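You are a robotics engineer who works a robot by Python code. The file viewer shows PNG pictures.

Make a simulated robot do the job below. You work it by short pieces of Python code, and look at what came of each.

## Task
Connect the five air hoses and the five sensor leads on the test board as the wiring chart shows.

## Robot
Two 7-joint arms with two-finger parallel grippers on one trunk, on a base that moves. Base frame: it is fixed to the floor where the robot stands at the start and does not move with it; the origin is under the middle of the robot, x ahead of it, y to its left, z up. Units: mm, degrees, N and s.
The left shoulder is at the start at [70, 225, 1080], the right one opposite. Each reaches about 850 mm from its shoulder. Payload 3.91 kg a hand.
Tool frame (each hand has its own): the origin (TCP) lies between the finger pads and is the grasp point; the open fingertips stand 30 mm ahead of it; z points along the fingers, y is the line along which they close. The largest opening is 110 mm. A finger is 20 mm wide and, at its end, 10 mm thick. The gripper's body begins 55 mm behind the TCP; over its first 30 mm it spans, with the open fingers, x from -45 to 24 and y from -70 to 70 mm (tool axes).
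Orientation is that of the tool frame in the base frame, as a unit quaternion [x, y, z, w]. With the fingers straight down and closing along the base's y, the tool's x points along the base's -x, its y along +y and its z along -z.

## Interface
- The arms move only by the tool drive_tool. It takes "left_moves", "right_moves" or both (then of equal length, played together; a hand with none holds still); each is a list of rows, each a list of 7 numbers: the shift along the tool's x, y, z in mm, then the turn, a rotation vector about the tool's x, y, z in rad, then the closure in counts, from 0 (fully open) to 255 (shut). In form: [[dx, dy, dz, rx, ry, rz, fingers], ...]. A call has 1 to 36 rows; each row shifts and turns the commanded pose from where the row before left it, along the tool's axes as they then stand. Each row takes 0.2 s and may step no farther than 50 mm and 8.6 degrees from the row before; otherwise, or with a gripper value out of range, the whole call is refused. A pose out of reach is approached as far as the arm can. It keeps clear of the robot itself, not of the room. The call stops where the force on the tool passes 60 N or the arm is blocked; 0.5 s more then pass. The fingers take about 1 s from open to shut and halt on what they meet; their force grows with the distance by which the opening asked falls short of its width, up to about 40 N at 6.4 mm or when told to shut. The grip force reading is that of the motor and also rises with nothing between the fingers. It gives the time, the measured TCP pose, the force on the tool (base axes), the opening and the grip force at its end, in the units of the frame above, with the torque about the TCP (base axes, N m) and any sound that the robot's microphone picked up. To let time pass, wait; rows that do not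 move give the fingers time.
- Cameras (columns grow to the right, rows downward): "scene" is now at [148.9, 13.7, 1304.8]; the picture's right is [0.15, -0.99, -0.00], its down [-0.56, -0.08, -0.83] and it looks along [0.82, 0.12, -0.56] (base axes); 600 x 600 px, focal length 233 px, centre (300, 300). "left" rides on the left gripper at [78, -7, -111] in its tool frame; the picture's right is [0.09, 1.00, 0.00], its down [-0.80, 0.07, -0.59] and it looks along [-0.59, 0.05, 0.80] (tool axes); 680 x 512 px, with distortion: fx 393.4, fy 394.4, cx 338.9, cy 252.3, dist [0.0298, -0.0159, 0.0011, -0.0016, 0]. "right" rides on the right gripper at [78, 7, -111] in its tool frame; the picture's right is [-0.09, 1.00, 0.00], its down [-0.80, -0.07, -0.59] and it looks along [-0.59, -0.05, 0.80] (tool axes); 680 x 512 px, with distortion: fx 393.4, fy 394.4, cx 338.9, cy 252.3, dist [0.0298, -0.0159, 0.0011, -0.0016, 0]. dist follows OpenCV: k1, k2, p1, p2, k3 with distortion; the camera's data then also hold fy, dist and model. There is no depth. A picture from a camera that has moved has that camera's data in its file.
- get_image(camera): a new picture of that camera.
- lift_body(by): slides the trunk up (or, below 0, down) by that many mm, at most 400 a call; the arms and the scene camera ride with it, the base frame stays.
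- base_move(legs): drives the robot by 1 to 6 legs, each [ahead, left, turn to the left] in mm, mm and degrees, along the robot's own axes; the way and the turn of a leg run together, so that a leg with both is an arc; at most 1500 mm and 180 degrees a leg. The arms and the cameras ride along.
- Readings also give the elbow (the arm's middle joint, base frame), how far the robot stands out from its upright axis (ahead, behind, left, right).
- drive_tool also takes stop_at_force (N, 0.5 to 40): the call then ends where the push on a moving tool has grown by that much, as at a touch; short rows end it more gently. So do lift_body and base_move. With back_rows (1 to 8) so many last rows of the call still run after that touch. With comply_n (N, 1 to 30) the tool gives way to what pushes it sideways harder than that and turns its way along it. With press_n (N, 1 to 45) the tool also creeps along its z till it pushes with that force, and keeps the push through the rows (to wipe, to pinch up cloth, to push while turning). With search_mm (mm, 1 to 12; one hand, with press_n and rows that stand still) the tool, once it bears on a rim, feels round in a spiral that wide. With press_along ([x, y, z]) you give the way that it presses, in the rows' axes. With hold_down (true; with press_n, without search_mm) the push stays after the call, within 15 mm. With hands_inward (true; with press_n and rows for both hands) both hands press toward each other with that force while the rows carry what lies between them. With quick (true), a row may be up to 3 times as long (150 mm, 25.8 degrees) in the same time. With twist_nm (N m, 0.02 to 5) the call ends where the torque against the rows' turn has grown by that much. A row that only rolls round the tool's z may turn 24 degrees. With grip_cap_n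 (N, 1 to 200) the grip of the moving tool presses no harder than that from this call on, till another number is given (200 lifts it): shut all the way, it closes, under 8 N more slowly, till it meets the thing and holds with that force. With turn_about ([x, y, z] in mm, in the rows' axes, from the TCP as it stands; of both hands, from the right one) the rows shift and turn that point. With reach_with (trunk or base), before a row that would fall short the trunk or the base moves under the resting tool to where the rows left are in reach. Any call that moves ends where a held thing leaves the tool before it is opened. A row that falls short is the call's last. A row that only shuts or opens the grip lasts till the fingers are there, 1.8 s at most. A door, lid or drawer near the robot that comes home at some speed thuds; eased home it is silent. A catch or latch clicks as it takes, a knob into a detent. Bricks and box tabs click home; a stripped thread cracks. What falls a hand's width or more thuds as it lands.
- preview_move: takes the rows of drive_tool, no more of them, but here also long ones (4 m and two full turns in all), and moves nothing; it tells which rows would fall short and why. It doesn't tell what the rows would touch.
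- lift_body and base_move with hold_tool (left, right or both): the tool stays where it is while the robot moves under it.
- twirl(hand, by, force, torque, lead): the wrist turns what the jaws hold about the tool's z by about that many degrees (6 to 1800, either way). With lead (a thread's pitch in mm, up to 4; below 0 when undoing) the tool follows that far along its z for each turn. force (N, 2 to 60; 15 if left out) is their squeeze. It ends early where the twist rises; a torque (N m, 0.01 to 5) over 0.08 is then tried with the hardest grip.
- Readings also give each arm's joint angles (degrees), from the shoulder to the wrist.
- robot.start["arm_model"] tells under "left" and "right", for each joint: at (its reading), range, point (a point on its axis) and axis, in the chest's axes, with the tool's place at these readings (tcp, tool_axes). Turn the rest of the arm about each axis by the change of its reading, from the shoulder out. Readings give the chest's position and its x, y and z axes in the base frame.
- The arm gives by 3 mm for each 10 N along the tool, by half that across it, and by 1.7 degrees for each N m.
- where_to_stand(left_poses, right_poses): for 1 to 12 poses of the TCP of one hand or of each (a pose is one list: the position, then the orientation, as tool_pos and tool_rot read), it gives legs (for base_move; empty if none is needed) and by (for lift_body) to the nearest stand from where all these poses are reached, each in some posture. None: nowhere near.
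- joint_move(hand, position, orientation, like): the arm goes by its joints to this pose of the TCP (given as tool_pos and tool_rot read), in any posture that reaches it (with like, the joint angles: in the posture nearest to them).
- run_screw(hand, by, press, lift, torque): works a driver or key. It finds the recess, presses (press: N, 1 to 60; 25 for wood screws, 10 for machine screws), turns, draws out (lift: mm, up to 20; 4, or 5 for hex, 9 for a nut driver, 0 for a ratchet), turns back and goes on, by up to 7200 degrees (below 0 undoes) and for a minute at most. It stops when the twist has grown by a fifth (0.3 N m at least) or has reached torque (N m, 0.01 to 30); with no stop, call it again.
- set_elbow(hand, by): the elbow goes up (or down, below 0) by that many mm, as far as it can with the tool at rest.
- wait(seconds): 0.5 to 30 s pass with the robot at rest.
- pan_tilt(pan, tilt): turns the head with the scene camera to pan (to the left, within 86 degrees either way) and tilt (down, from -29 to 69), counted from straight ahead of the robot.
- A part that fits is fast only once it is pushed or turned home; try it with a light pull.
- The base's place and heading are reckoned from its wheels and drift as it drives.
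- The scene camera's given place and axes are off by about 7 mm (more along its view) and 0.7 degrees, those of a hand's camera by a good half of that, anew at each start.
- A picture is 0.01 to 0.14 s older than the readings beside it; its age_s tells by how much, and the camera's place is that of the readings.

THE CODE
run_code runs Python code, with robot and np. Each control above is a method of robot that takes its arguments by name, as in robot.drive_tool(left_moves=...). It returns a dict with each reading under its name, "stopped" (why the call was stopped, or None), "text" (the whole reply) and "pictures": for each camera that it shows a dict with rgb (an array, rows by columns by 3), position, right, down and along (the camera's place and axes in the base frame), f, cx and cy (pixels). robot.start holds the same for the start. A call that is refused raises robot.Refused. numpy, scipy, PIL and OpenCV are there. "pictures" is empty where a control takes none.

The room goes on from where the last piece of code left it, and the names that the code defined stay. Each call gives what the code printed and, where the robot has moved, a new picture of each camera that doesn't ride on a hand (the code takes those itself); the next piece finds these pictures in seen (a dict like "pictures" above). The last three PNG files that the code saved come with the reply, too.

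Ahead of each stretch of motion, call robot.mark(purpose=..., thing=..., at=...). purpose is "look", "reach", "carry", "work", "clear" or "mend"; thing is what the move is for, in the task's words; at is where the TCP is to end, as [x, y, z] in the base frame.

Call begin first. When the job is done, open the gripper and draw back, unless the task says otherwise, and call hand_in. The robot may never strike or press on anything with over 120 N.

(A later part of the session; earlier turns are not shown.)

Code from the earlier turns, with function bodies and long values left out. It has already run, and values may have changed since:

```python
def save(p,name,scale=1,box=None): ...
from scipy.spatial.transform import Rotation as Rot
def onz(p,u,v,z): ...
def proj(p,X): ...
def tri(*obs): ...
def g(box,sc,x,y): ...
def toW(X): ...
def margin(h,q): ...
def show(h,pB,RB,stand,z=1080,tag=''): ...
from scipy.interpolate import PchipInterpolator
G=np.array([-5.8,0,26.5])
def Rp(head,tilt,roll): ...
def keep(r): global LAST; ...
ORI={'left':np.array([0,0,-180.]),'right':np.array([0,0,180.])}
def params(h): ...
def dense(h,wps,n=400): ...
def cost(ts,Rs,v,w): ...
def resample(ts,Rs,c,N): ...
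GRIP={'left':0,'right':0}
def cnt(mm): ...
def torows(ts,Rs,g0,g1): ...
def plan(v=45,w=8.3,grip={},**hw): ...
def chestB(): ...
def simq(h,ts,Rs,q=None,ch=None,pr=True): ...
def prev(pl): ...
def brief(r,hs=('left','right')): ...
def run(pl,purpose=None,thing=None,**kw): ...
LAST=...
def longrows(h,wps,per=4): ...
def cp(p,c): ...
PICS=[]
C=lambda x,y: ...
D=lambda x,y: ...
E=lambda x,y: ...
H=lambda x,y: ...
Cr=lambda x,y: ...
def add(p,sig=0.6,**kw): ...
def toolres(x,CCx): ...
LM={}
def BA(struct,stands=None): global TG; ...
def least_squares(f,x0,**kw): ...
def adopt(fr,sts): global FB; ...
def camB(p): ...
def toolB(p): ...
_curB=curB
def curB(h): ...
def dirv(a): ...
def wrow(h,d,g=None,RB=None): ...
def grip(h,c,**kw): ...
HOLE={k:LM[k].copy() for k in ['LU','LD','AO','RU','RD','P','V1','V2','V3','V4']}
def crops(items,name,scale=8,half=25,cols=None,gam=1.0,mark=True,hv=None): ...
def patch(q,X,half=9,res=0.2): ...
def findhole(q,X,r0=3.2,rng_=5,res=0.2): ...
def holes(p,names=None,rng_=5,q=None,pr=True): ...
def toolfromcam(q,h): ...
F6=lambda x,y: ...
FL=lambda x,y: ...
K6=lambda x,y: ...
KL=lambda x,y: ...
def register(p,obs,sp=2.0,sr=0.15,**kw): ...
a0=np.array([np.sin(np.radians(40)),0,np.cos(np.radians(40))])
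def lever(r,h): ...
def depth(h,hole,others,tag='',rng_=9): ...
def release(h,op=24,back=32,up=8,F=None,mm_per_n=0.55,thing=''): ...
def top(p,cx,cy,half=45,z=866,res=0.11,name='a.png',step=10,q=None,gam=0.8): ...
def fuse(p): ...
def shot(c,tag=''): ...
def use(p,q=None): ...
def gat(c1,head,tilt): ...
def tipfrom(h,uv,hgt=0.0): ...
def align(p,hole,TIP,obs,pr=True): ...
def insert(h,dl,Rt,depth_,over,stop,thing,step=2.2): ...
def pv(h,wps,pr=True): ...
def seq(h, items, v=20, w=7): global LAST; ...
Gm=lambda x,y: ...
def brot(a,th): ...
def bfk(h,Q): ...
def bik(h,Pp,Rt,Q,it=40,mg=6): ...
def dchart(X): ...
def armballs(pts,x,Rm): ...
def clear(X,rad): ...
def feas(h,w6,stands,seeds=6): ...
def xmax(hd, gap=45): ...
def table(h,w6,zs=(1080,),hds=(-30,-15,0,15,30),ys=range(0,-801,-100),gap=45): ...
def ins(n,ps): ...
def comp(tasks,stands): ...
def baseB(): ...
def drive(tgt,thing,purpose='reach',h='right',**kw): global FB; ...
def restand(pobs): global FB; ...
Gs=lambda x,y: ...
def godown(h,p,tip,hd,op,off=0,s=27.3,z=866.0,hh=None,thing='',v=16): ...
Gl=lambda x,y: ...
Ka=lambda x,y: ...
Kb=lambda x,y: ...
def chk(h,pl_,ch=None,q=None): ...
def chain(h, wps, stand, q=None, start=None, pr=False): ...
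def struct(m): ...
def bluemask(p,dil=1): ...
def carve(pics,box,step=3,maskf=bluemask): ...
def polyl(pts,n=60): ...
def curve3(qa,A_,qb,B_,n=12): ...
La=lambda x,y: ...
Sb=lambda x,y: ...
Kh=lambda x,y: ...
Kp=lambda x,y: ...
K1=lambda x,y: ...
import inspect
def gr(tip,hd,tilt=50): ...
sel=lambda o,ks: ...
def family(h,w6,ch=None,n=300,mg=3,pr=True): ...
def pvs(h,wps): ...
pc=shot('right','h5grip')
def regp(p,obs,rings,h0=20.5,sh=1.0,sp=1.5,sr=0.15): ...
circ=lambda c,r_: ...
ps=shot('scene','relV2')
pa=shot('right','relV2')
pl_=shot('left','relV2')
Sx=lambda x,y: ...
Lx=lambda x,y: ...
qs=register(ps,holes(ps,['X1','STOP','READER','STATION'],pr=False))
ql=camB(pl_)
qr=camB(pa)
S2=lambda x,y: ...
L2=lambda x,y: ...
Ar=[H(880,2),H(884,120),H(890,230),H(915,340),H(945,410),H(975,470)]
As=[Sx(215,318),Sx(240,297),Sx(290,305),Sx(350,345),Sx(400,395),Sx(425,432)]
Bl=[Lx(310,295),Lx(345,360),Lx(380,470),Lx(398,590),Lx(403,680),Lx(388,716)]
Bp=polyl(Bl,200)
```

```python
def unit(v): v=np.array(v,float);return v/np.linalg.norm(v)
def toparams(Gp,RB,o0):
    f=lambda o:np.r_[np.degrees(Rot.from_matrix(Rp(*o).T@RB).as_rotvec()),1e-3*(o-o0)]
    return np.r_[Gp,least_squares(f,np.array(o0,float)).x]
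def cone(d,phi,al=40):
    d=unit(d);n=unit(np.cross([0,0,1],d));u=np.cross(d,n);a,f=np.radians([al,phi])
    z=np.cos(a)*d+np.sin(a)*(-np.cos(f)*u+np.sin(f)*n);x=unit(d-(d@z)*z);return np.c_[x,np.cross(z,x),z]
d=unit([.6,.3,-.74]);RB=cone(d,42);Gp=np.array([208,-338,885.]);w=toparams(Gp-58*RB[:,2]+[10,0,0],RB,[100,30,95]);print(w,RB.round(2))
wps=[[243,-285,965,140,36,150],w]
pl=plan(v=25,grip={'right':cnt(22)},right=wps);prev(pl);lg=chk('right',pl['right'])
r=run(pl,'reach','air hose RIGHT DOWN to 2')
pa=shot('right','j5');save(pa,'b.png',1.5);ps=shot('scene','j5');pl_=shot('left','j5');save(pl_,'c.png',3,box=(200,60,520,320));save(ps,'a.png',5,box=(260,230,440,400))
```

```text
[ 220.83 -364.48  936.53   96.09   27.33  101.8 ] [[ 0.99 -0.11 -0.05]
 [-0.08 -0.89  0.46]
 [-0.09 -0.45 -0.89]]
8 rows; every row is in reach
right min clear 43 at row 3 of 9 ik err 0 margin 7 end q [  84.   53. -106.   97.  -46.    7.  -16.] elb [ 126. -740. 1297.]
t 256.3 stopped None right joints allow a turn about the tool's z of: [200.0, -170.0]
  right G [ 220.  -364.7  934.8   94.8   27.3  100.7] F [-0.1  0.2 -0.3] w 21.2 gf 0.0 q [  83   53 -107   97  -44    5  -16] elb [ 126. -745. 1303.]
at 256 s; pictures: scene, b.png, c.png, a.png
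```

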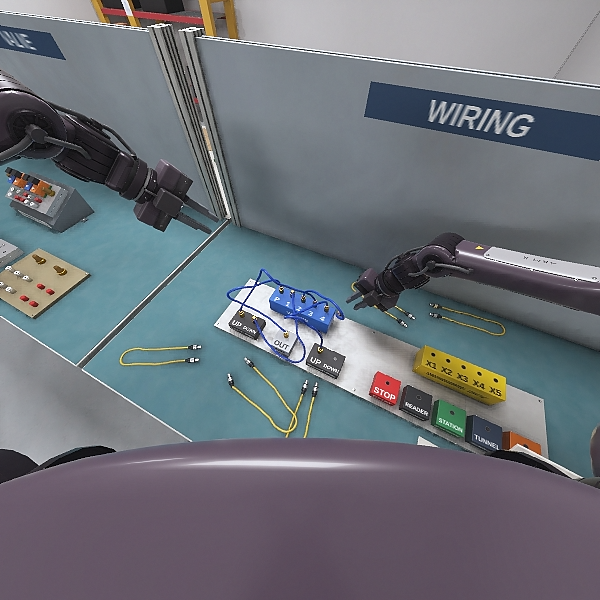

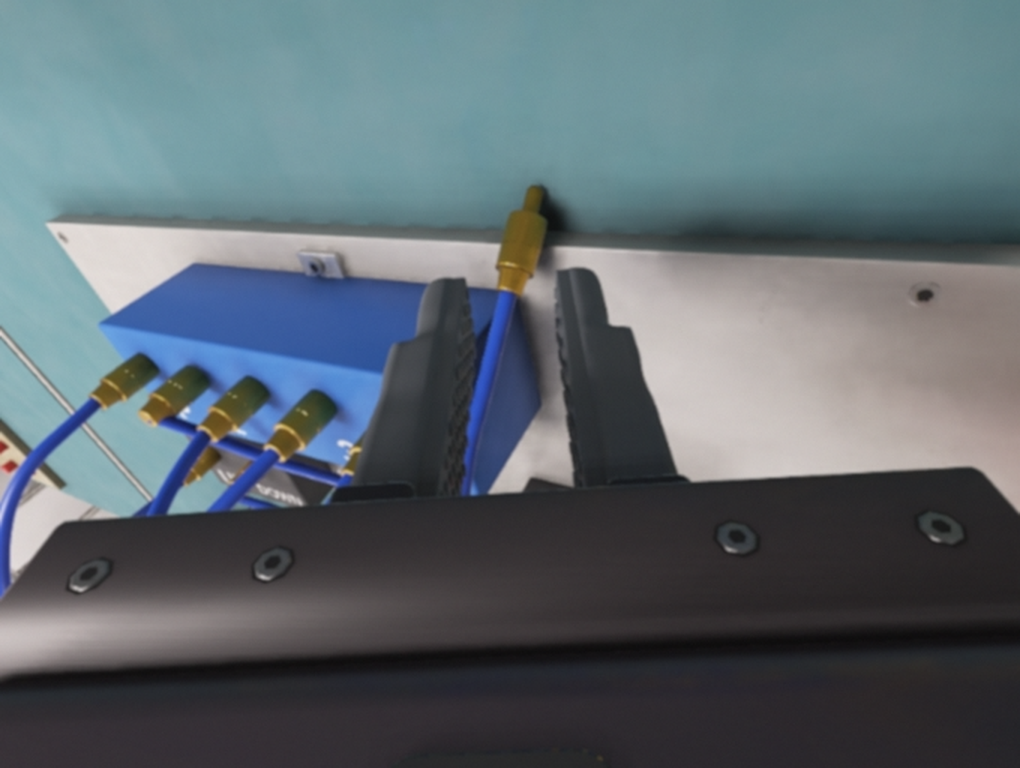

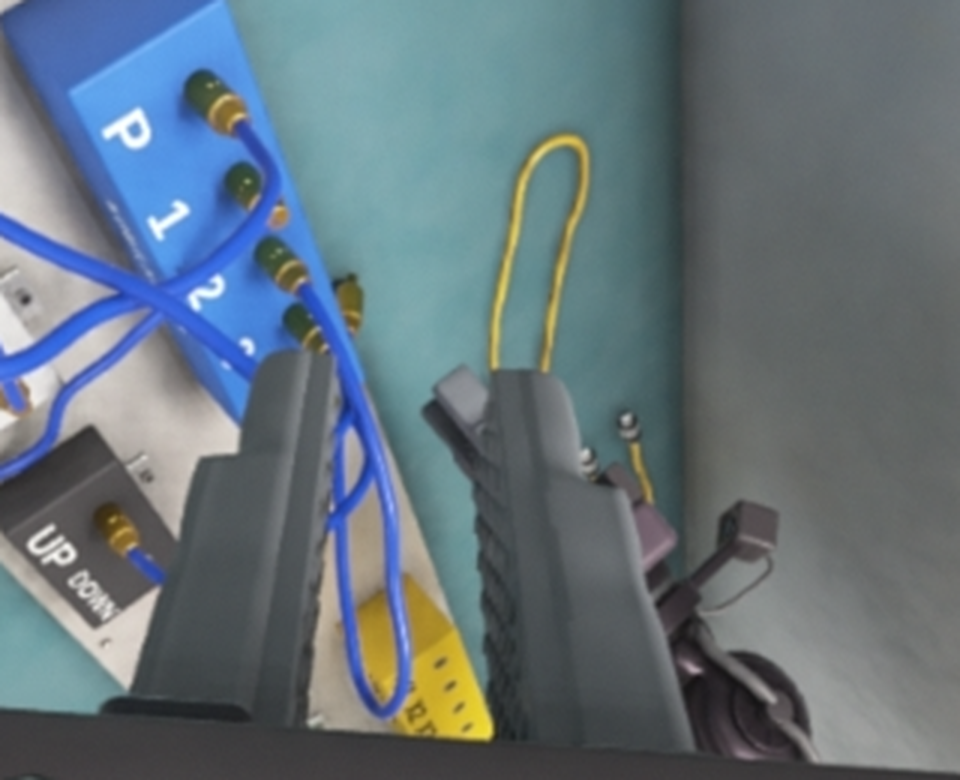

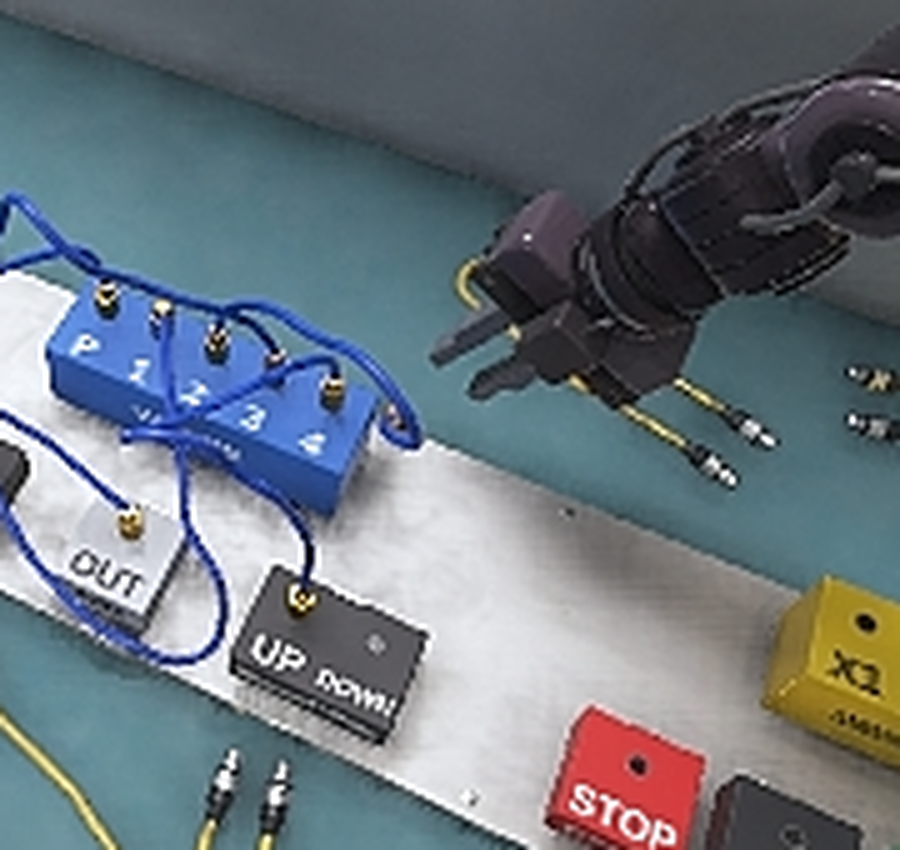

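```python
crops([(pa,H(523,240)),(pl_,Lx(350,305))],'a.png',8,32,gam=0.7,mark=False,hv=48)
print(LM.keys())
```

```text
dict_keys(['AO', 'L1fj', 'L1ft', 'L1nj', 'L1nt', 'L2fj', 'L2ft', 'L2nt', 'L3lt', 'L3rt', 'LD', 'LU', 'P', 'RD', 'RU', 'V1', 'V2', 'V3', 'V4', 'bfl', 'bfr', 'bj', 'bt', 'c0', 'c1', 'cj', 'ct', 'dj', 'dt', 'mbfl', 'mtbl', 'mtfl', 'mtfr', 's0', 's1', 's2', 's3', 'tbl', 'tbr', 'tfl', 'tfr', 'jn1', 'mtbr', 'tip1', 'STOP', 'READER', 'STATION', 'TUNNEL', 'DOOR', 'X1', 'X2', 'X3', 'X4', 'X5'])
at 256 s; pictures: a.png
```

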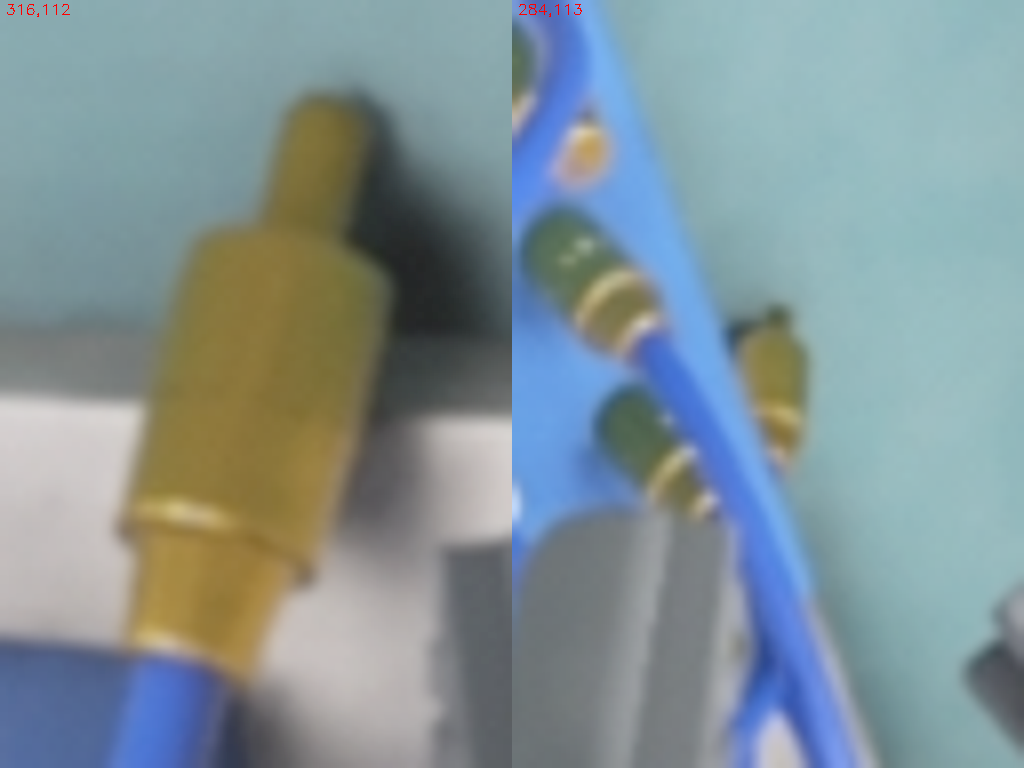

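```python
R3=lambda x,y:g((316,112),8,x,y);L3_=lambda x,y:g((284,113),8,x-512,y)
qr=camB(pa);ql=camB(pl_)
for k in('s0','s1','s2','s3','mtbl','mtbr'): print(k,np.round(LM[k],1),proj(qr,LM[k]).round(1)*1.5)
T,e1=tri((qr,*R3(332,100)),(ql,*L3_(778,308)));Bo,e2=tri((qr,*R3(184,668)),(ql,*L3_(773,467)));Co,e3=tri((qr,*R3(216,552)),(ql,*L3_(776,432)))
print(T,e1,Co,e3,Bo,e2,np.linalg.norm(T-Bo),unit(T-Bo))
print(onz(qr,*R3(332,108),862.5))
```

```text
s0 [ 10.3 -10.1 872.5] [214.05 449.25]
s1 [200.1  -9.9 872.5] [ 57.45 236.1 ]
s2 [ 200.1 -458.6  872.5] [933.15 294.15]
s3 [  10.3 -458.6  872.5] [835.5 640.8]
mtbl [ 189.7 -129.8  931.5] [ 91.95 324.9 ]
mtbr [ 189.7 -328.1  931.4] [438.6  388.35]
[ 226.67 -337.21  860.56] [0.4, 0.4] [ 208.41 -337.2   886.83] [0.9, 0.9] [ 203.49 -337.19  893.4 ] [0.6, 0.6] 40.19767988996406 [ 0.58 -0.   -0.82]
[ 226.58 -338.31  862.5 ]
at 256 s; pictures: none, as the robot has not moved
```

```python
for k in ('s1','s2','mtbl'): HOLE[k]=np.array(LM[k])
qr=regp(pa,{'s1':np.array(H(62.5,237)),'s2':np.array(H(924.5,294.5)),'mtbl':np.array(H(100,324))},{},sp=2.5,sr=0.25)
for k in ('s1','s2','mtbl'): HOLE.pop(k)
T,e1=tri((qr,*R3(332,100)),(ql,*L3_(778,308)));Bo,e2=tri((qr,*R3(184,668)),(ql,*L3_(773,467)));d=unit(T-Bo);print(T,e1,Bo,e2,np.linalg.norm(T-Bo),d)
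BOX=dict(table=(-275,443,-1100,300,800,860),board=(0,210,-917,0,860,873),mani=(130,190,-328.5,-129.5,873,931.6),yel=(130,190,-788,-588,873,931.7),
 lcyl=(15,75,-152,-47,873,902),air=(15,75,-259,-199,873,902),rcyl=(15,75,-411,-306,873,902),wall=(443,500,-1100,300,800,1500))
for n in ['STOP','READER','STATION','TUNNEL','DOOR']: BOX[n]=(15,75,HOLE[n][1]-30,HOLE[n][1]+30,873,902)
def handpts(op):
    pts={};xs=np.linspace(-10,10,5)
    for sg in(1,-1):
        pts['f%+d'%sg]=np.array([[x,sg*(op/2+th),z] for x in xs for z,ths in((30,(0,8)),(26,(0,10)),(18,(0,10)),(10,(0,14)),(-10,(0,16)),(-30,(0,18)),(-55,(0,20))) for th in ths])
    pts['body']=np.array([[x,y,z] for x in(-45,-20,0,24) for y in np.linspace(-70,70,11) for z in(-55,-70,-85)])
    pts['cam']=np.array([[x,y,z] for x in(55,78,103) for y in(-25,0,25) for z in(-95,-120,-140)])
    pts['wrist']=np.array([[45*np.cos(a),45*np.sin(a),z] for a in np.radians(range(0,360,30)) for z in(-110,-150,-190)])
    return pts
PLUGGED=['LU','LD','AO','RU','P','V1','V2','V3','V4']
def gaps(Gp,RB,op,lim=25,skip=(),extra={}):
    t=np.array(Gp)-RB@G;out=[]
    for k,p in handpts(op).items():
        X=p@RB.T+t
        for n,b in BOX.items():
            lo,hi=np.array(b[::2]),np.array(b[1::2]);dd=np.maximum(lo-X,X-hi);v=np.where(dd.max(1)>0,np.linalg.norm(np.maximum(dd,0),axis=1),dd.max(1)).min()
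            if v<lim: out.append((v,k,n))
        for n in PLUGGED:
            if n in skip: continue
            v=(np.hypot(np.maximum(np.linalg.norm(X[:,:2]-HOLE[n][:2],axis=1)-7.5,0),np.maximum(X[:,2]-HOLE[n][2]-30,0))).min()
            if v<lim: out.append((v,k,'plug'+n))
        for n,c in extra.items():
            v=np.linalg.norm(X[:,None]-np.array(c)[None],axis=2).min()-3
            if v<lim: out.append((v,k,n))
        v=dchart(X).min()
        if v<lim: out.append((v,k,'chart'))
    return ' '.join('%s/%s %.0f'%(k,n,v) for v,k,n in sorted(out))
leg=np.array([[200,-337,894],[190,-337,908],[179,-336,924],[167,-337,941],[153,-339,960],[138,-345,980],[123,-353,1001.]])
h1=np.array([[171,-305,z] for z in (965,975,985)]+[[165,-303,1000],[155,-300,1015]])
for phi in (0,15,25,35,45):
    RB=cone(d,phi);Gp=T-28.5*d;print(phi,toparams(Gp,RB,[100,30,95]).round(0),gaps(Gp,RB,21,extra=dict(leg=leg[3:],h1=h1)))
```

```text
shift [ 2.6  -0.71  4.32 -0.18 -0.02  0.16] heights {} res [ 0.8 -0.8  0.  -0.2 -0.7  0.9]
[ 226.98 -336.82  860.69] [0.0, 0.0] [ 203.39 -336.47  893.97] [0.5, 0.5] 40.7883677507083 [ 0.58 -0.01 -0.82]
0 [ 211. -337.  884.  179.    5.  180.] body/h1 6 body/plugV3 7 body/plugV4 7 f+1/board 7 f-1/board 7 f-1/mani 16 f+1/table 19 f-1/table 19 body/leg 24 f+1/mani 24
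15 [ 211. -337.  884.  110.   10.  123.] f+1/board 5 f-1/board 9 body/h1 13 body/plugV4 13 f+1/table 16 f-1/mani 19 f-1/table 21 f+1/mani 22 body/plugV3 23 body/leg 23
25 [ 211. -337.  884.   96.   16.  117.] f+1/board 2 f-1/board 11 f+1/table 14 body/h1 18 body/plugV4 19 f+1/mani 20 f-1/mani 20 f-1/table 21 body/leg 22
35 [ 211. -337.  884.   87.   22.  116.] f+1/board 1 f+1/table 12 f-1/board 12 f+1/mani 18 body/leg 21 f-1/table 22 f-1/mani 22 body/h1 23 body/plugV4 24
45 [ 211. -337.  884.   80.   27.  117.] f+1/board -1 f+1/table 10 f-1/board 13 f+1/mani 16 body/leg 21 f-1/table 22 f-1/mani 23
at 256 s; pictures: none, as the robot has not moved
```

```python
RB=cone(d,18);Gp=T-28*d;use(pa,qr)
def toR(h,wps):
    # waypoints given as (G, R); dense by slerp through them
    from scipy.spatial.transform import Slerp
    t0,R0=curB(h);Gs_=np.array([t0+R0@G]+[w[0] for w in wps]);Rs=Rot.from_matrix(np.array([R0]+[w[1] for w in wps]))
    seg=np.maximum(np.linalg.norm(np.diff(Gs_,axis=0),axis=1)/45,np.degrees((Rs[:-1].inv()*Rs[1:]).magnitude())/8)+0.3
    s=np.r_[0,np.cumsum(seg)];ss=np.linspace(0,s[-1],300)
    Q=PchipInterpolator(s,Gs_)(ss) if len(s)>2 else Gs_[0]+np.outer(ss/s[-1],Gs_[1]-Gs_[0]);Rr=Slerp(s,Rs)(ss)
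    return Q-Rr.apply(G),Rr
def planR(h,wps,v=20,w=7,gc=None,o0=None):
    ts,Rs=toR(h,wps);c=cost(ts,Rs,v,w);N=int(np.ceil(c[-1]))+(1 if c[-1]>2 else 0);ts,Rs=resample(ts,Rs,c,N)
    return {h:dict(rows=torows(ts,Rs,GRIP[h],GRIP[h] if gc is None else gc),ts=ts,Rs=Rs,end=toparams(wps[-1][0],wps[-1][1],ORI[h] if o0 is None else o0))}
pl=planR('right',[(Gp-30*RB[:,2]+[3,0,0],RB),(Gp,RB)],v=14,gc=cnt(22),o0=[100,15,120]);prev(pl)
r=run(pl,'reach','air hose RIGHT DOWN to 2')
pb=shot('right','low');crops([(pb,(340,205)),(pc,(340,205))],'a.png',4,55,gam=0.8,mark=False,hv=75)
```

```text
7 rows; every row is in reach
t 258.3 stopped None right joints allow a turn about the tool's z of: [190.0, -190.0]
  right G [ 209.2 -334.8  880.5  105.2   12.4  120.6] F [-0.3 -0.6  1.2] w 21.2 gf 0.0 q [  80   34 -108   83  -56    1    0] elb [ 147. -649. 1284.]
at 258 s; pictures: scene, a.png
```

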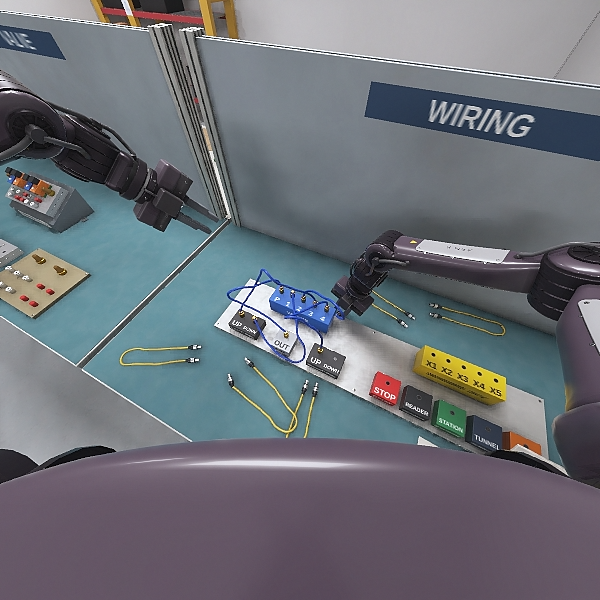

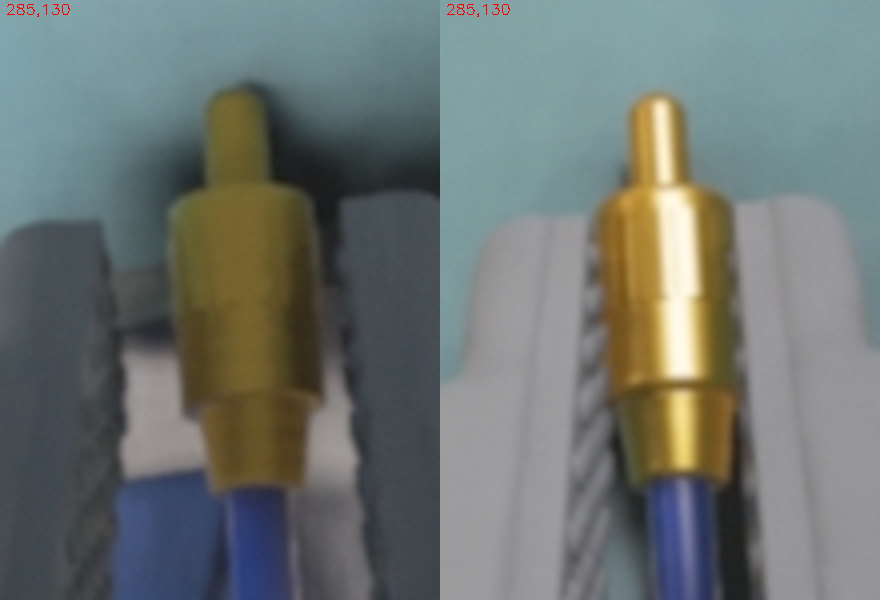

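```python
r=grip('right',255);pd=shot('right','grip');crops([(pd,(340,205)),(pc,(340,205))],'a.png',6,35,gam=0.7,mark=False,hv=62)
```

```text
t 259.1 stopped None right joints allow a turn about the tool's z of: [190.0, -190.0]
  right G [ 209.2 -336.1  879.1  105.3   12.3  120.6] F [-0.4 -0.7  0. ] w 12.7 gf 40.2 q [  80   34 -108   83  -56    1    0] elb [ 147. -649. 1284.]
at 259 s; pictures: scene, a.png
```

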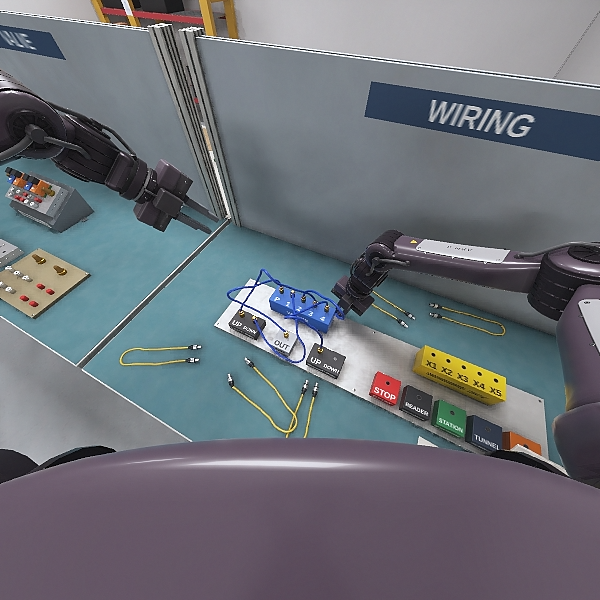

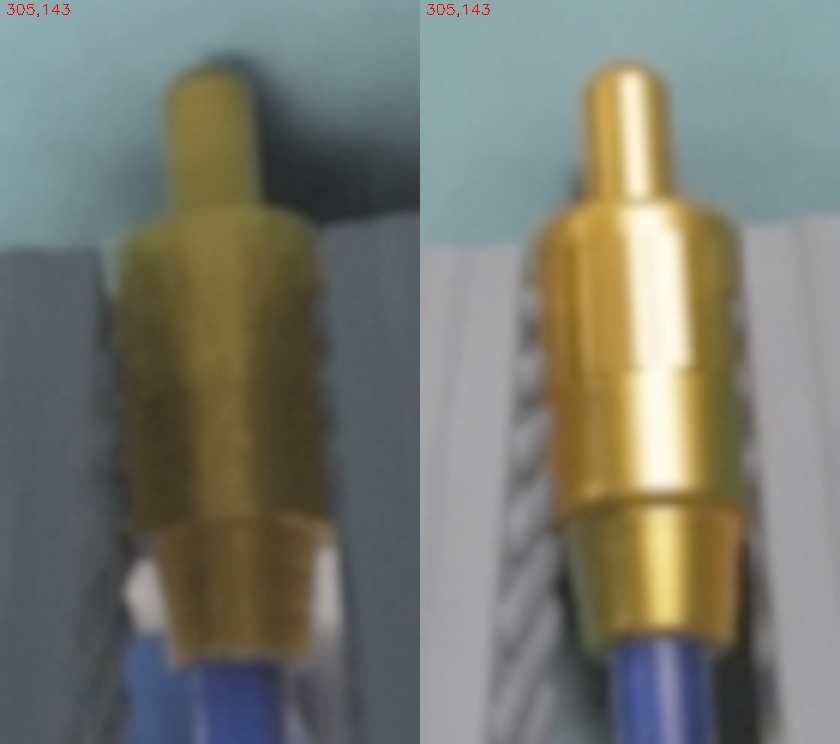

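```python
TIP,s_=tipfrom('right',g((305,143),6,208,68),4.2);print(TIP,s_)
ORI['right']=params('right')[3:]
Rt=Rp(108,40,180);tipoff=Rt@(TIP-G);hovG=HOLE['RD']+[0,0,9]-tipoff;print(hovG)
wps=[[208,-346,905,106,15,124],[170,-392,965,108,28,155],[80,-390,965,108,39,178],[*hovG,108,40,180]]
pl=plan(v=26,right=wps);prev(pl);lg=chk('right',pl['right'])
for t,Rm in zip(pl['right']['ts'],pl['right']['Rs'].as_matrix()): print((t+Rm@G).round(0),gaps(t+Rm@G,Rm,13,lim=20))
```

```text
[14.26  0.22 43.87] 26.196732364849673
[  55.62 -377.42  937.19]
12 rows; every row is in reach
right min clear 59 at row 12 of 13 ik err 0 margin 22 end q [ 59.  69. -93. 122. -35.   0.  47.] elb [  68. -819. 1268.]
[ 209. -336.  879.] f+1/board -0 f-1/board 4 f+1/table 11 body/plugV4 12 f-1/table 15 f-1/mani 17 f+1/mani 18
[ 209. -340.  891.] f+1/board 11 f-1/board 16 f-1/mani 17
[ 207. -351.  913.] f-1/mani 19
[ 202. -364.  933.] 
[ 193. -378.  950.] 
[ 182. -388.  961.] 
[ 170. -392.  965.] 
[ 150. -392.  965.] 
[ 126. -391.  965.] 
[ 101. -391.  965.] 
[  77. -390.  964.] 
[  62. -382.  947.] 
[  56. -377.  937.]
at 259 s; pictures: scene
```

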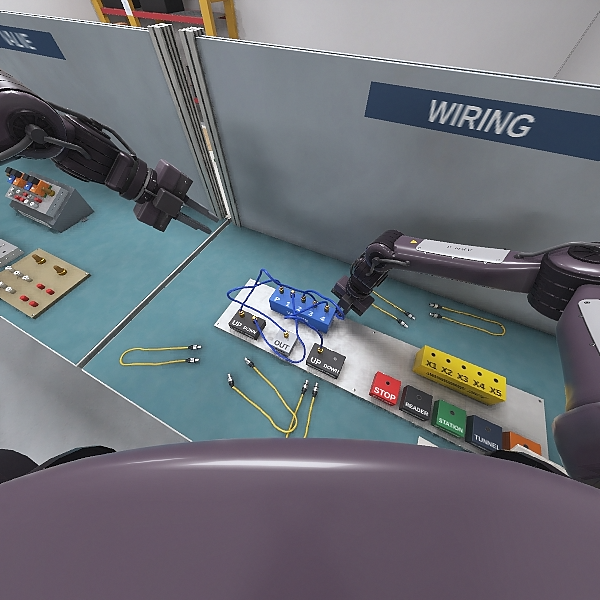

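```python
r=run(pl,'carry','air hose RIGHT DOWN to 2')
pa=shot('right','hovRD');save(pa,'b.png',1.5);pl_=shot('left','hovRD');ps=shot('scene','hovRD');save(ps,'a.png',4,box=(220,230,440,420))
o=holes(pa,['RD']);q=camB(pa)
it=[(pa,proj(q,HOLE[n]+[0,0,14]),proj(q,np.r_[circ(HOLE[n]+[0,0,19.7],6.75),circ(HOLE[n]+[0,0,0],6.75)])) for n in ['RD','V4']]+[(pl_,proj(camB(pl_),HOLE['RD']))]
crops(it,'c.png',5,38,cols=3,gam=0.7,mark=False,hv=52)
```

```text
t 262.0 stopped None right joints allow a turn about the tool's z of: [120.0, -220.0]
  right G [  55.8 -375.9  940.4  107.8   40.   179.9] F [ 0.1 -0.   0.4] w 12.7 gf 40.4 q [ 64  70 -99 123 -33   0  49] elb [  72. -818. 1277.]
RD [-0.9  3. ] 0.50 0.83 |
at 262 s; pictures: scene, b.png, a.png, c.png
```

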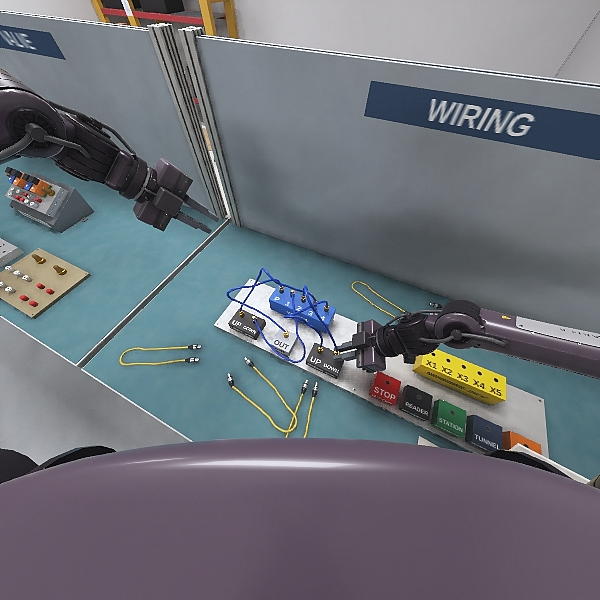

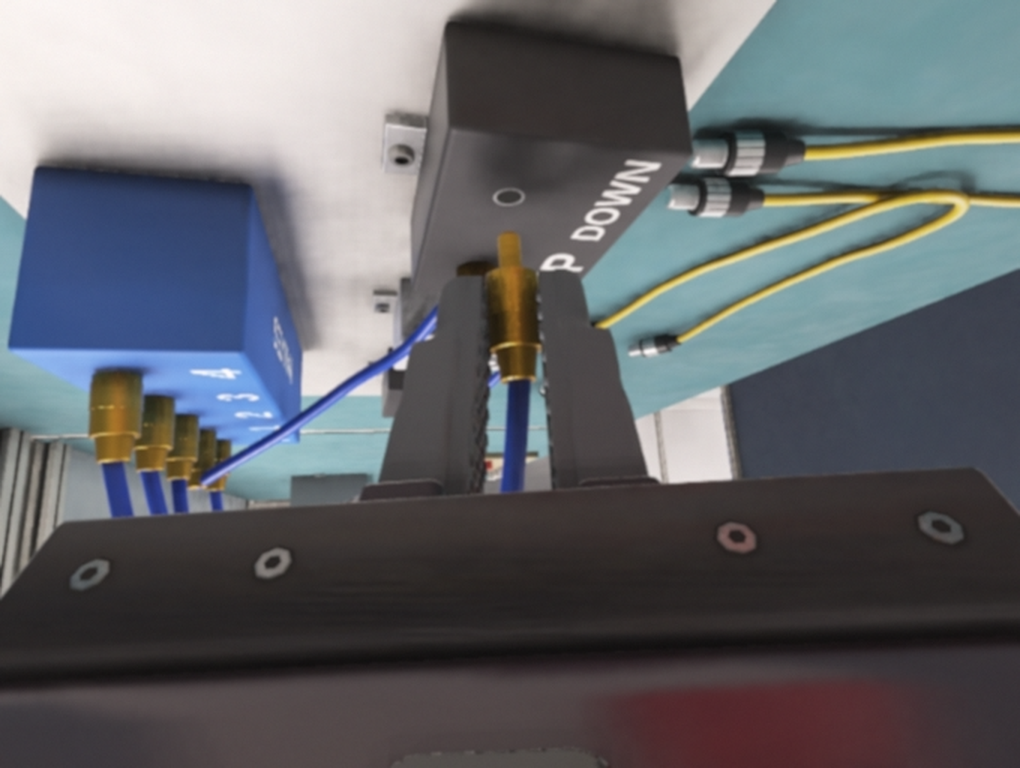

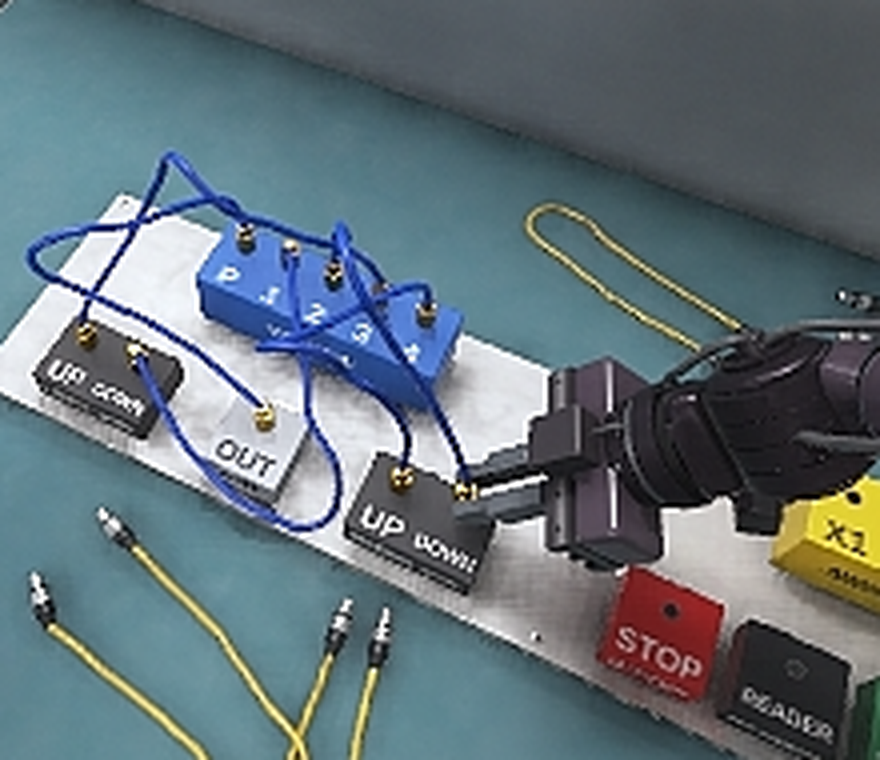

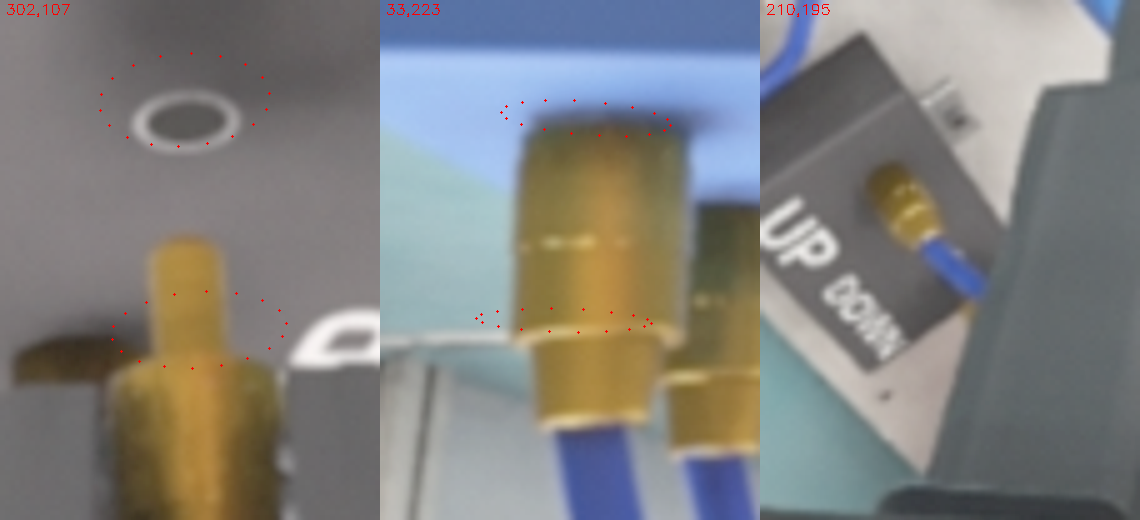

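```python
crops([(pa,H(10,346)),(pa,H(244,351)),(pa,H(37,168)),(pa,H(252,185))],'a.png',8,14,gam=0.8)
print(LM['mtfr'],LM['mtbr'])
def regl(p,obs,rings={},lms={},**kw):
    for k,(X,uv) in lms.items(): HOLE[k]=np.array(X,float)
    try: return regp(p,{**obs,**{k:np.array(v[1]) for k,v in lms.items()}},rings,**kw)
    finally:
        for k in lms: HOLE.pop(k)
q=regl(pa,o,dict(V4=(76.1,290.1)),dict(a=(LM['mtfr'],H(244,351)),b=(LM['mtbr'],H(10,346))),h0=20.2,sh=0.5,sp=2)
TIP,s_=tipfrom('right',g((302,107),5,186,237),4.2);t,Rt=toolfromcam(q,'right');dl=HOLE['RD']-(t+Rt@TIP);print(TIP,s_,'delta',dl,Rt@a0)
```

```text
[ 129.71 -328.11  931.4 ] [ 189.73 -328.06  931.43]
shift [ 0.91 -2.91 -0.21  0.2  -0.28  0.17] heights {'V4': np.float64(21.6)} res [ 0.5 -1.7 -0.9  0.7  2.8  1.4 -5.8 -0.8]
[14.25  0.04 43.86] 26.184620661118178 delta [ -1.18   1.79 -11.31] [ 0.  0. -1.]
at 262 s; pictures: a.png
```

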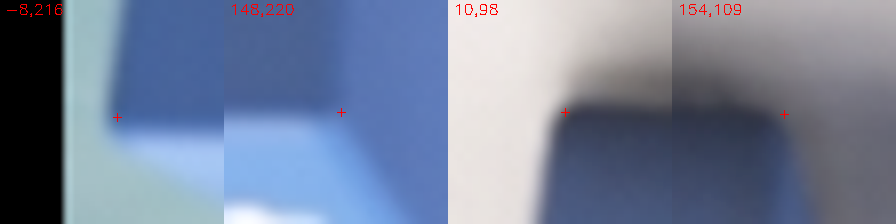

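```python
q=regl(pa,o,dict(V4=(76.1,290.1)),dict(a=(LM['mtfr'],(161.2,234.2)),b=(LM['mtbr'],(5.3,231.7))),h0=20.2,sh=0.5,sp=2)
t,Rt=toolfromcam(q,'right');dl=HOLE['RD']-(t+Rt@TIP);print('delta',dl)
if abs(dl[1]-1.8)<1.6 and abs(dl[0]+1.2)<1:
    r=insert('right',dl,Rt,12,9.5,22,'air hose RIGHT DOWN to 2',step=2.6)
    pa=shot('right','inRD');save(pa,'b.png',1.5)
```

```text
shift [ 0.6  -2.36 -0.72  0.2  -0.16  0.07] heights {'V4': np.float64(21.0)} res [-0.1 -1.4  0.7  1.3  2.3  0.6 -6.4 -0.8]
delta [ -0.95   1.17 -10.89]
t 264.2 stopped stopped in row 8 (right hand): the force on the tool changed by as much as was asked; the commanded pose now lies on the row's line, as far along as the tool got right joints allow a turn about the tool's z of: [130.0, -220.0] stopped in row 8 (right hand): the force on the tool changed by as much as was asked; the commanded pose now lies on the row's line, as far along as the tool got
  right G [  55.2 -375.9  926.2  108.2   40.5  180.1] F [ 0.4 -1.1  2. ] w 12.7 gf 39.9 q [ 63  69 -99 121 -32   0  47] elb [  71. -815. 1272.]
at 264 s; pictures: scene, b.png
```

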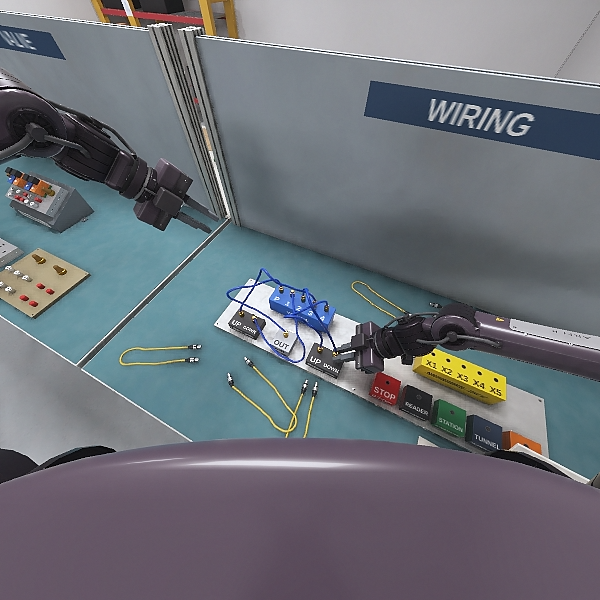

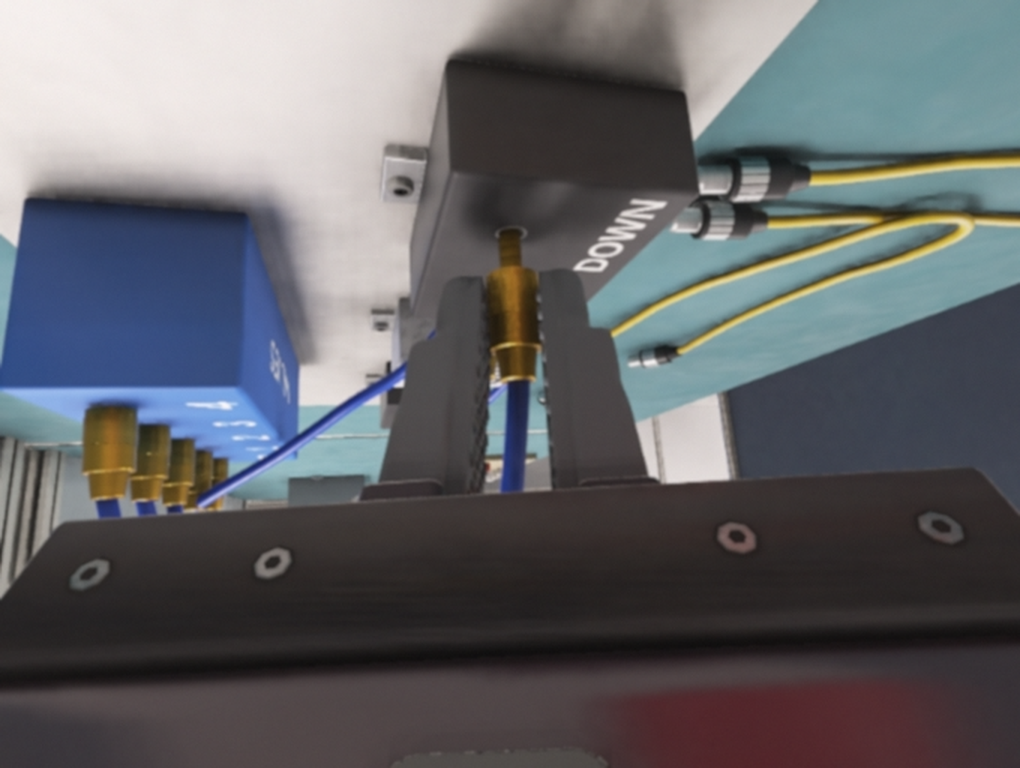

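```python
pp=[p for p in PICS if p['tag']=='hovRD' and p['cam']=='right'][-1]
crops([(pa,H(511,238)),(pp,H(509,215))],'a.png',12,22,gam=0.7,mark=False,hv=28)
print(LAST['right_ft_force'],LAST['right_wrist_torque'])
```

```text
[1.1, -0.3, 2.0] [0.01, -0.02, 0.0]
at 264 s; pictures: a.png
```

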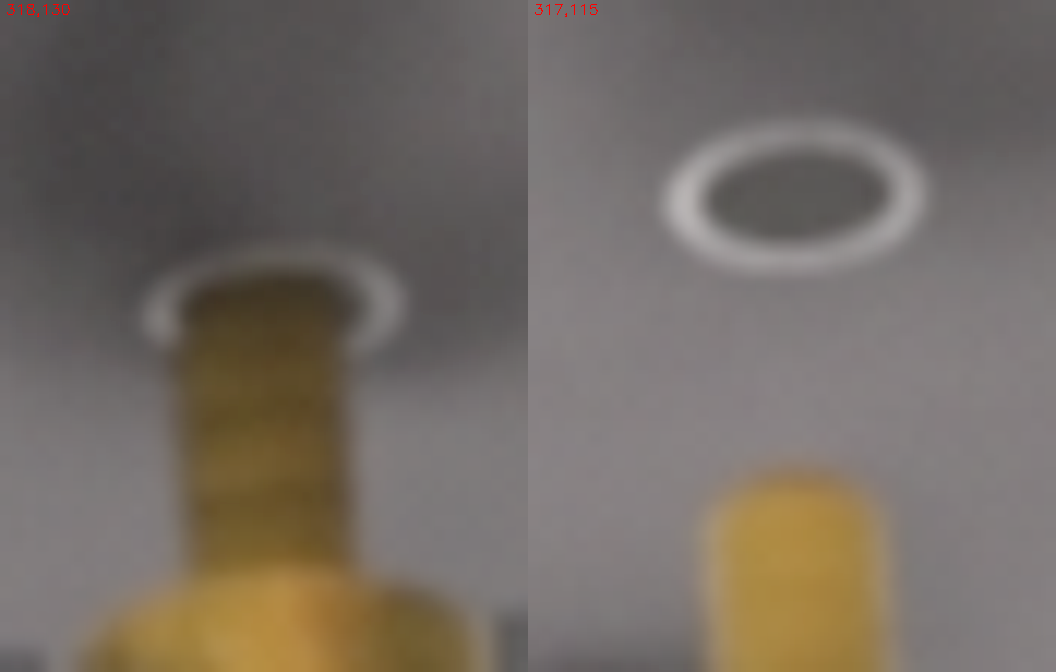

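```python
t,Rt=_curB('right')
rows=[wrow('right',[-0.1,-0.7,1.5],RB=Rt),wrow('right',[-0.1,-0.7,0.3],RB=Rt)]+[wrow('right',[0,0,-2.5],RB=Rt) for i in range(10)]
robot.mark(purpose='work',thing='air hose RIGHT DOWN to 2',at=list(map(float,toW(t+[0,-1.4,-11]))))
r=keep(robot.drive_tool(right_moves=rows,stop_at_force=22));brief(r,['right'])
pa=shot('right','inRD');crops([(pa,H(511,260))],'a.png',8,42,gam=0.7,mark=False,hv=48)
```

```text
t 267.1 stopped stopped in row 12 (right hand): the force on the tool changed by as much as was asked; the commanded pose now lies on the row's line, as far along as the tool got right joints allow a turn about the tool's z of: [130.0, -220.0] heard: snap stopped in row 12 (right hand): the force on the tool changed by as much as was asked; the commanded pose now lies on the row's line, as far along as the tool got
  right G [  54.8 -378.4  916.5  108.4   40.6  179.9] F [ 0.6 -2.2  1.8] w 12.7 gf 40.3 q [ 61  68 -99 120 -31   0  45] elb [  70. -816. 1263.]
at 267 s; pictures: scene, a.png
```

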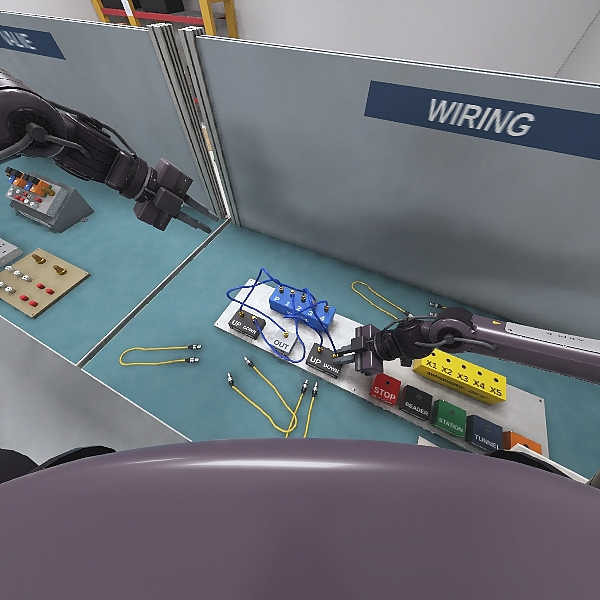

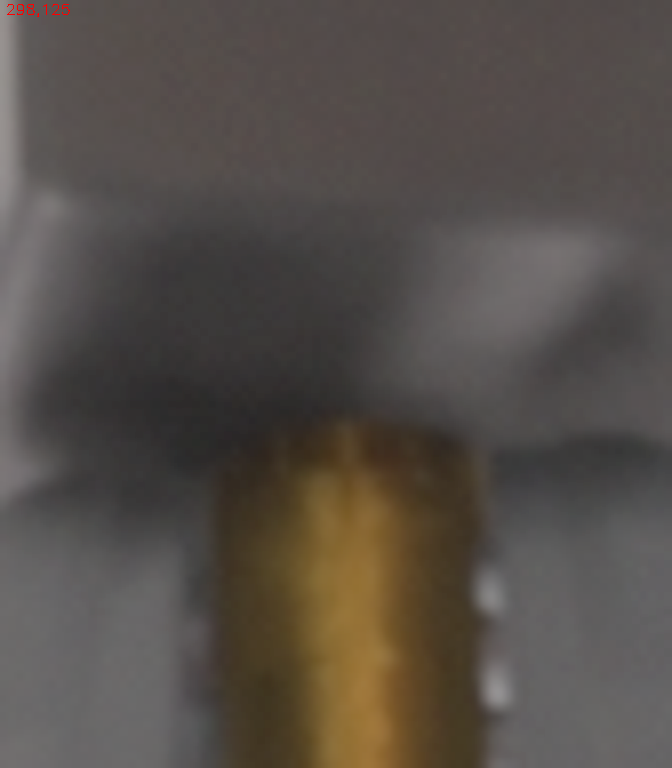

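```python
r=release('right',op=24,back=36,up=12,thing='air hose RIGHT DOWN to 2')
PLUGGED.append('RD')
ps=shot('scene','relRD');save(ps,'a.png',3,box=(200,210,560,460))
tasks=[('X3 155','right',ins('X3',155)),('X3 170','right',ins('X3',170)),('X2 155','right',ins('X2',155)),('X1 155','right',ins('X1',155)),('X1 180','right',ins('X1',180)),('X4 155','right',ins('X4',155))]
stands=[(xmax(hd),y,hd,z) for z in (1332,1430) for y in (-450,-600,-750) for hd in (10,26,45)]
comp(tasks,stands)
tasks=[('X3 -155','left',ins('X3',-155)),('X3 -170','left',ins('X3',-170)),('X2 -155','left',ins('X2',-155)),('X4 -155','left',ins('X4',-155)),('X4 -130','left',ins('X4',-130)),('X1 -120','left',ins('X1',-120))]
stands=[(xmax(hd),y,hd,z) for z in (1332,1430) for y in (-500,-620,-750) for hd in (-5,-20,-35)]
comp(tasks,stands)
```

```text
t 269.5 stopped None right joints allow a turn about the tool's z of: [130.0, -220.0]
  right G [  64.5 -411.   929.4  108.    40.   179.7] F [0.5 0.4 0. ] w 24.5 gf 0.1 q [ 62  75 -98 122 -33   4  43] elb [  50. -841. 1282.]
                  -450  -450  -450  -600  -600  -600  -750  -750  -750  -450  -450  -450  -600  -600  -600  -750  -750  -750
                    10    26    45    10    26    45    10    26    45    10    26    45    10    26    45    10    26    45
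                  1332  1332  1332  1332  1332  1332  1332  1332  1332  1430  1430  1430  1430  1430  1430  1430  1430  1430
r X3 155           100    91   103   103    99    97   103   103   100   102   102   100   103   103   103   103   103   103
r X3 170             .     .    81    92    92    87    82    92    92     .    86    86    93    92    92     .    92    92
r X2 155           103    98    94   103   103    99    95   103   101   103   103   103   103   103   103   103   103   103
r X1 155           103   102    98   103   103   100    95    97   101   103   103   103   103   103   103     .   103   103
r X1 180             .     .    90     .    90    90     .     .    90     .    90    89     .    90    90     .     .    90
r X4 155             .     .   100   103   103   103   103   103   100    90    97   102   103   103   103   103   103   103
                  -500  -500  -500  -620  -620  -620  -750  -750  -750  -500  -500  -500  -620  -620  -620  -750  -750  -750
                    -5   -20   -35    -5   -20   -35    -5   -20   -35    -5   -20   -35    -5   -20   -35    -5   -20   -35
                  1332  1332  1332  1332  1332  1332  1332  1332  1332  1430  1430  1430  1430  1430  1430  1430  1430  1430
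l X3 -155            .   103   103   103   103   103   103   103   103     .     .   103     .   103   103   103   103   103
l X3 -170            .     .    92     .    92    92    92    92    92     .     .     .     .     .    92     .    92    92
l X2 -155            .   103   103   103   103   103   103   103   103     .   103   103   103   103   103   103   103   103
l X4 -155            .   103   103   103   103   103   103   103   103     .     .   103     .   103   103   103   103   103
l X4 -130          122   122   122   122   122   122   122   122   112     .   122   122   122   122   122   122   122   122
l X1 -120          122   122   122   122   122   122   122   122   116   122   122   122   122   122   122   122   122   122
at 270 s; pictures: scene, a.png
```

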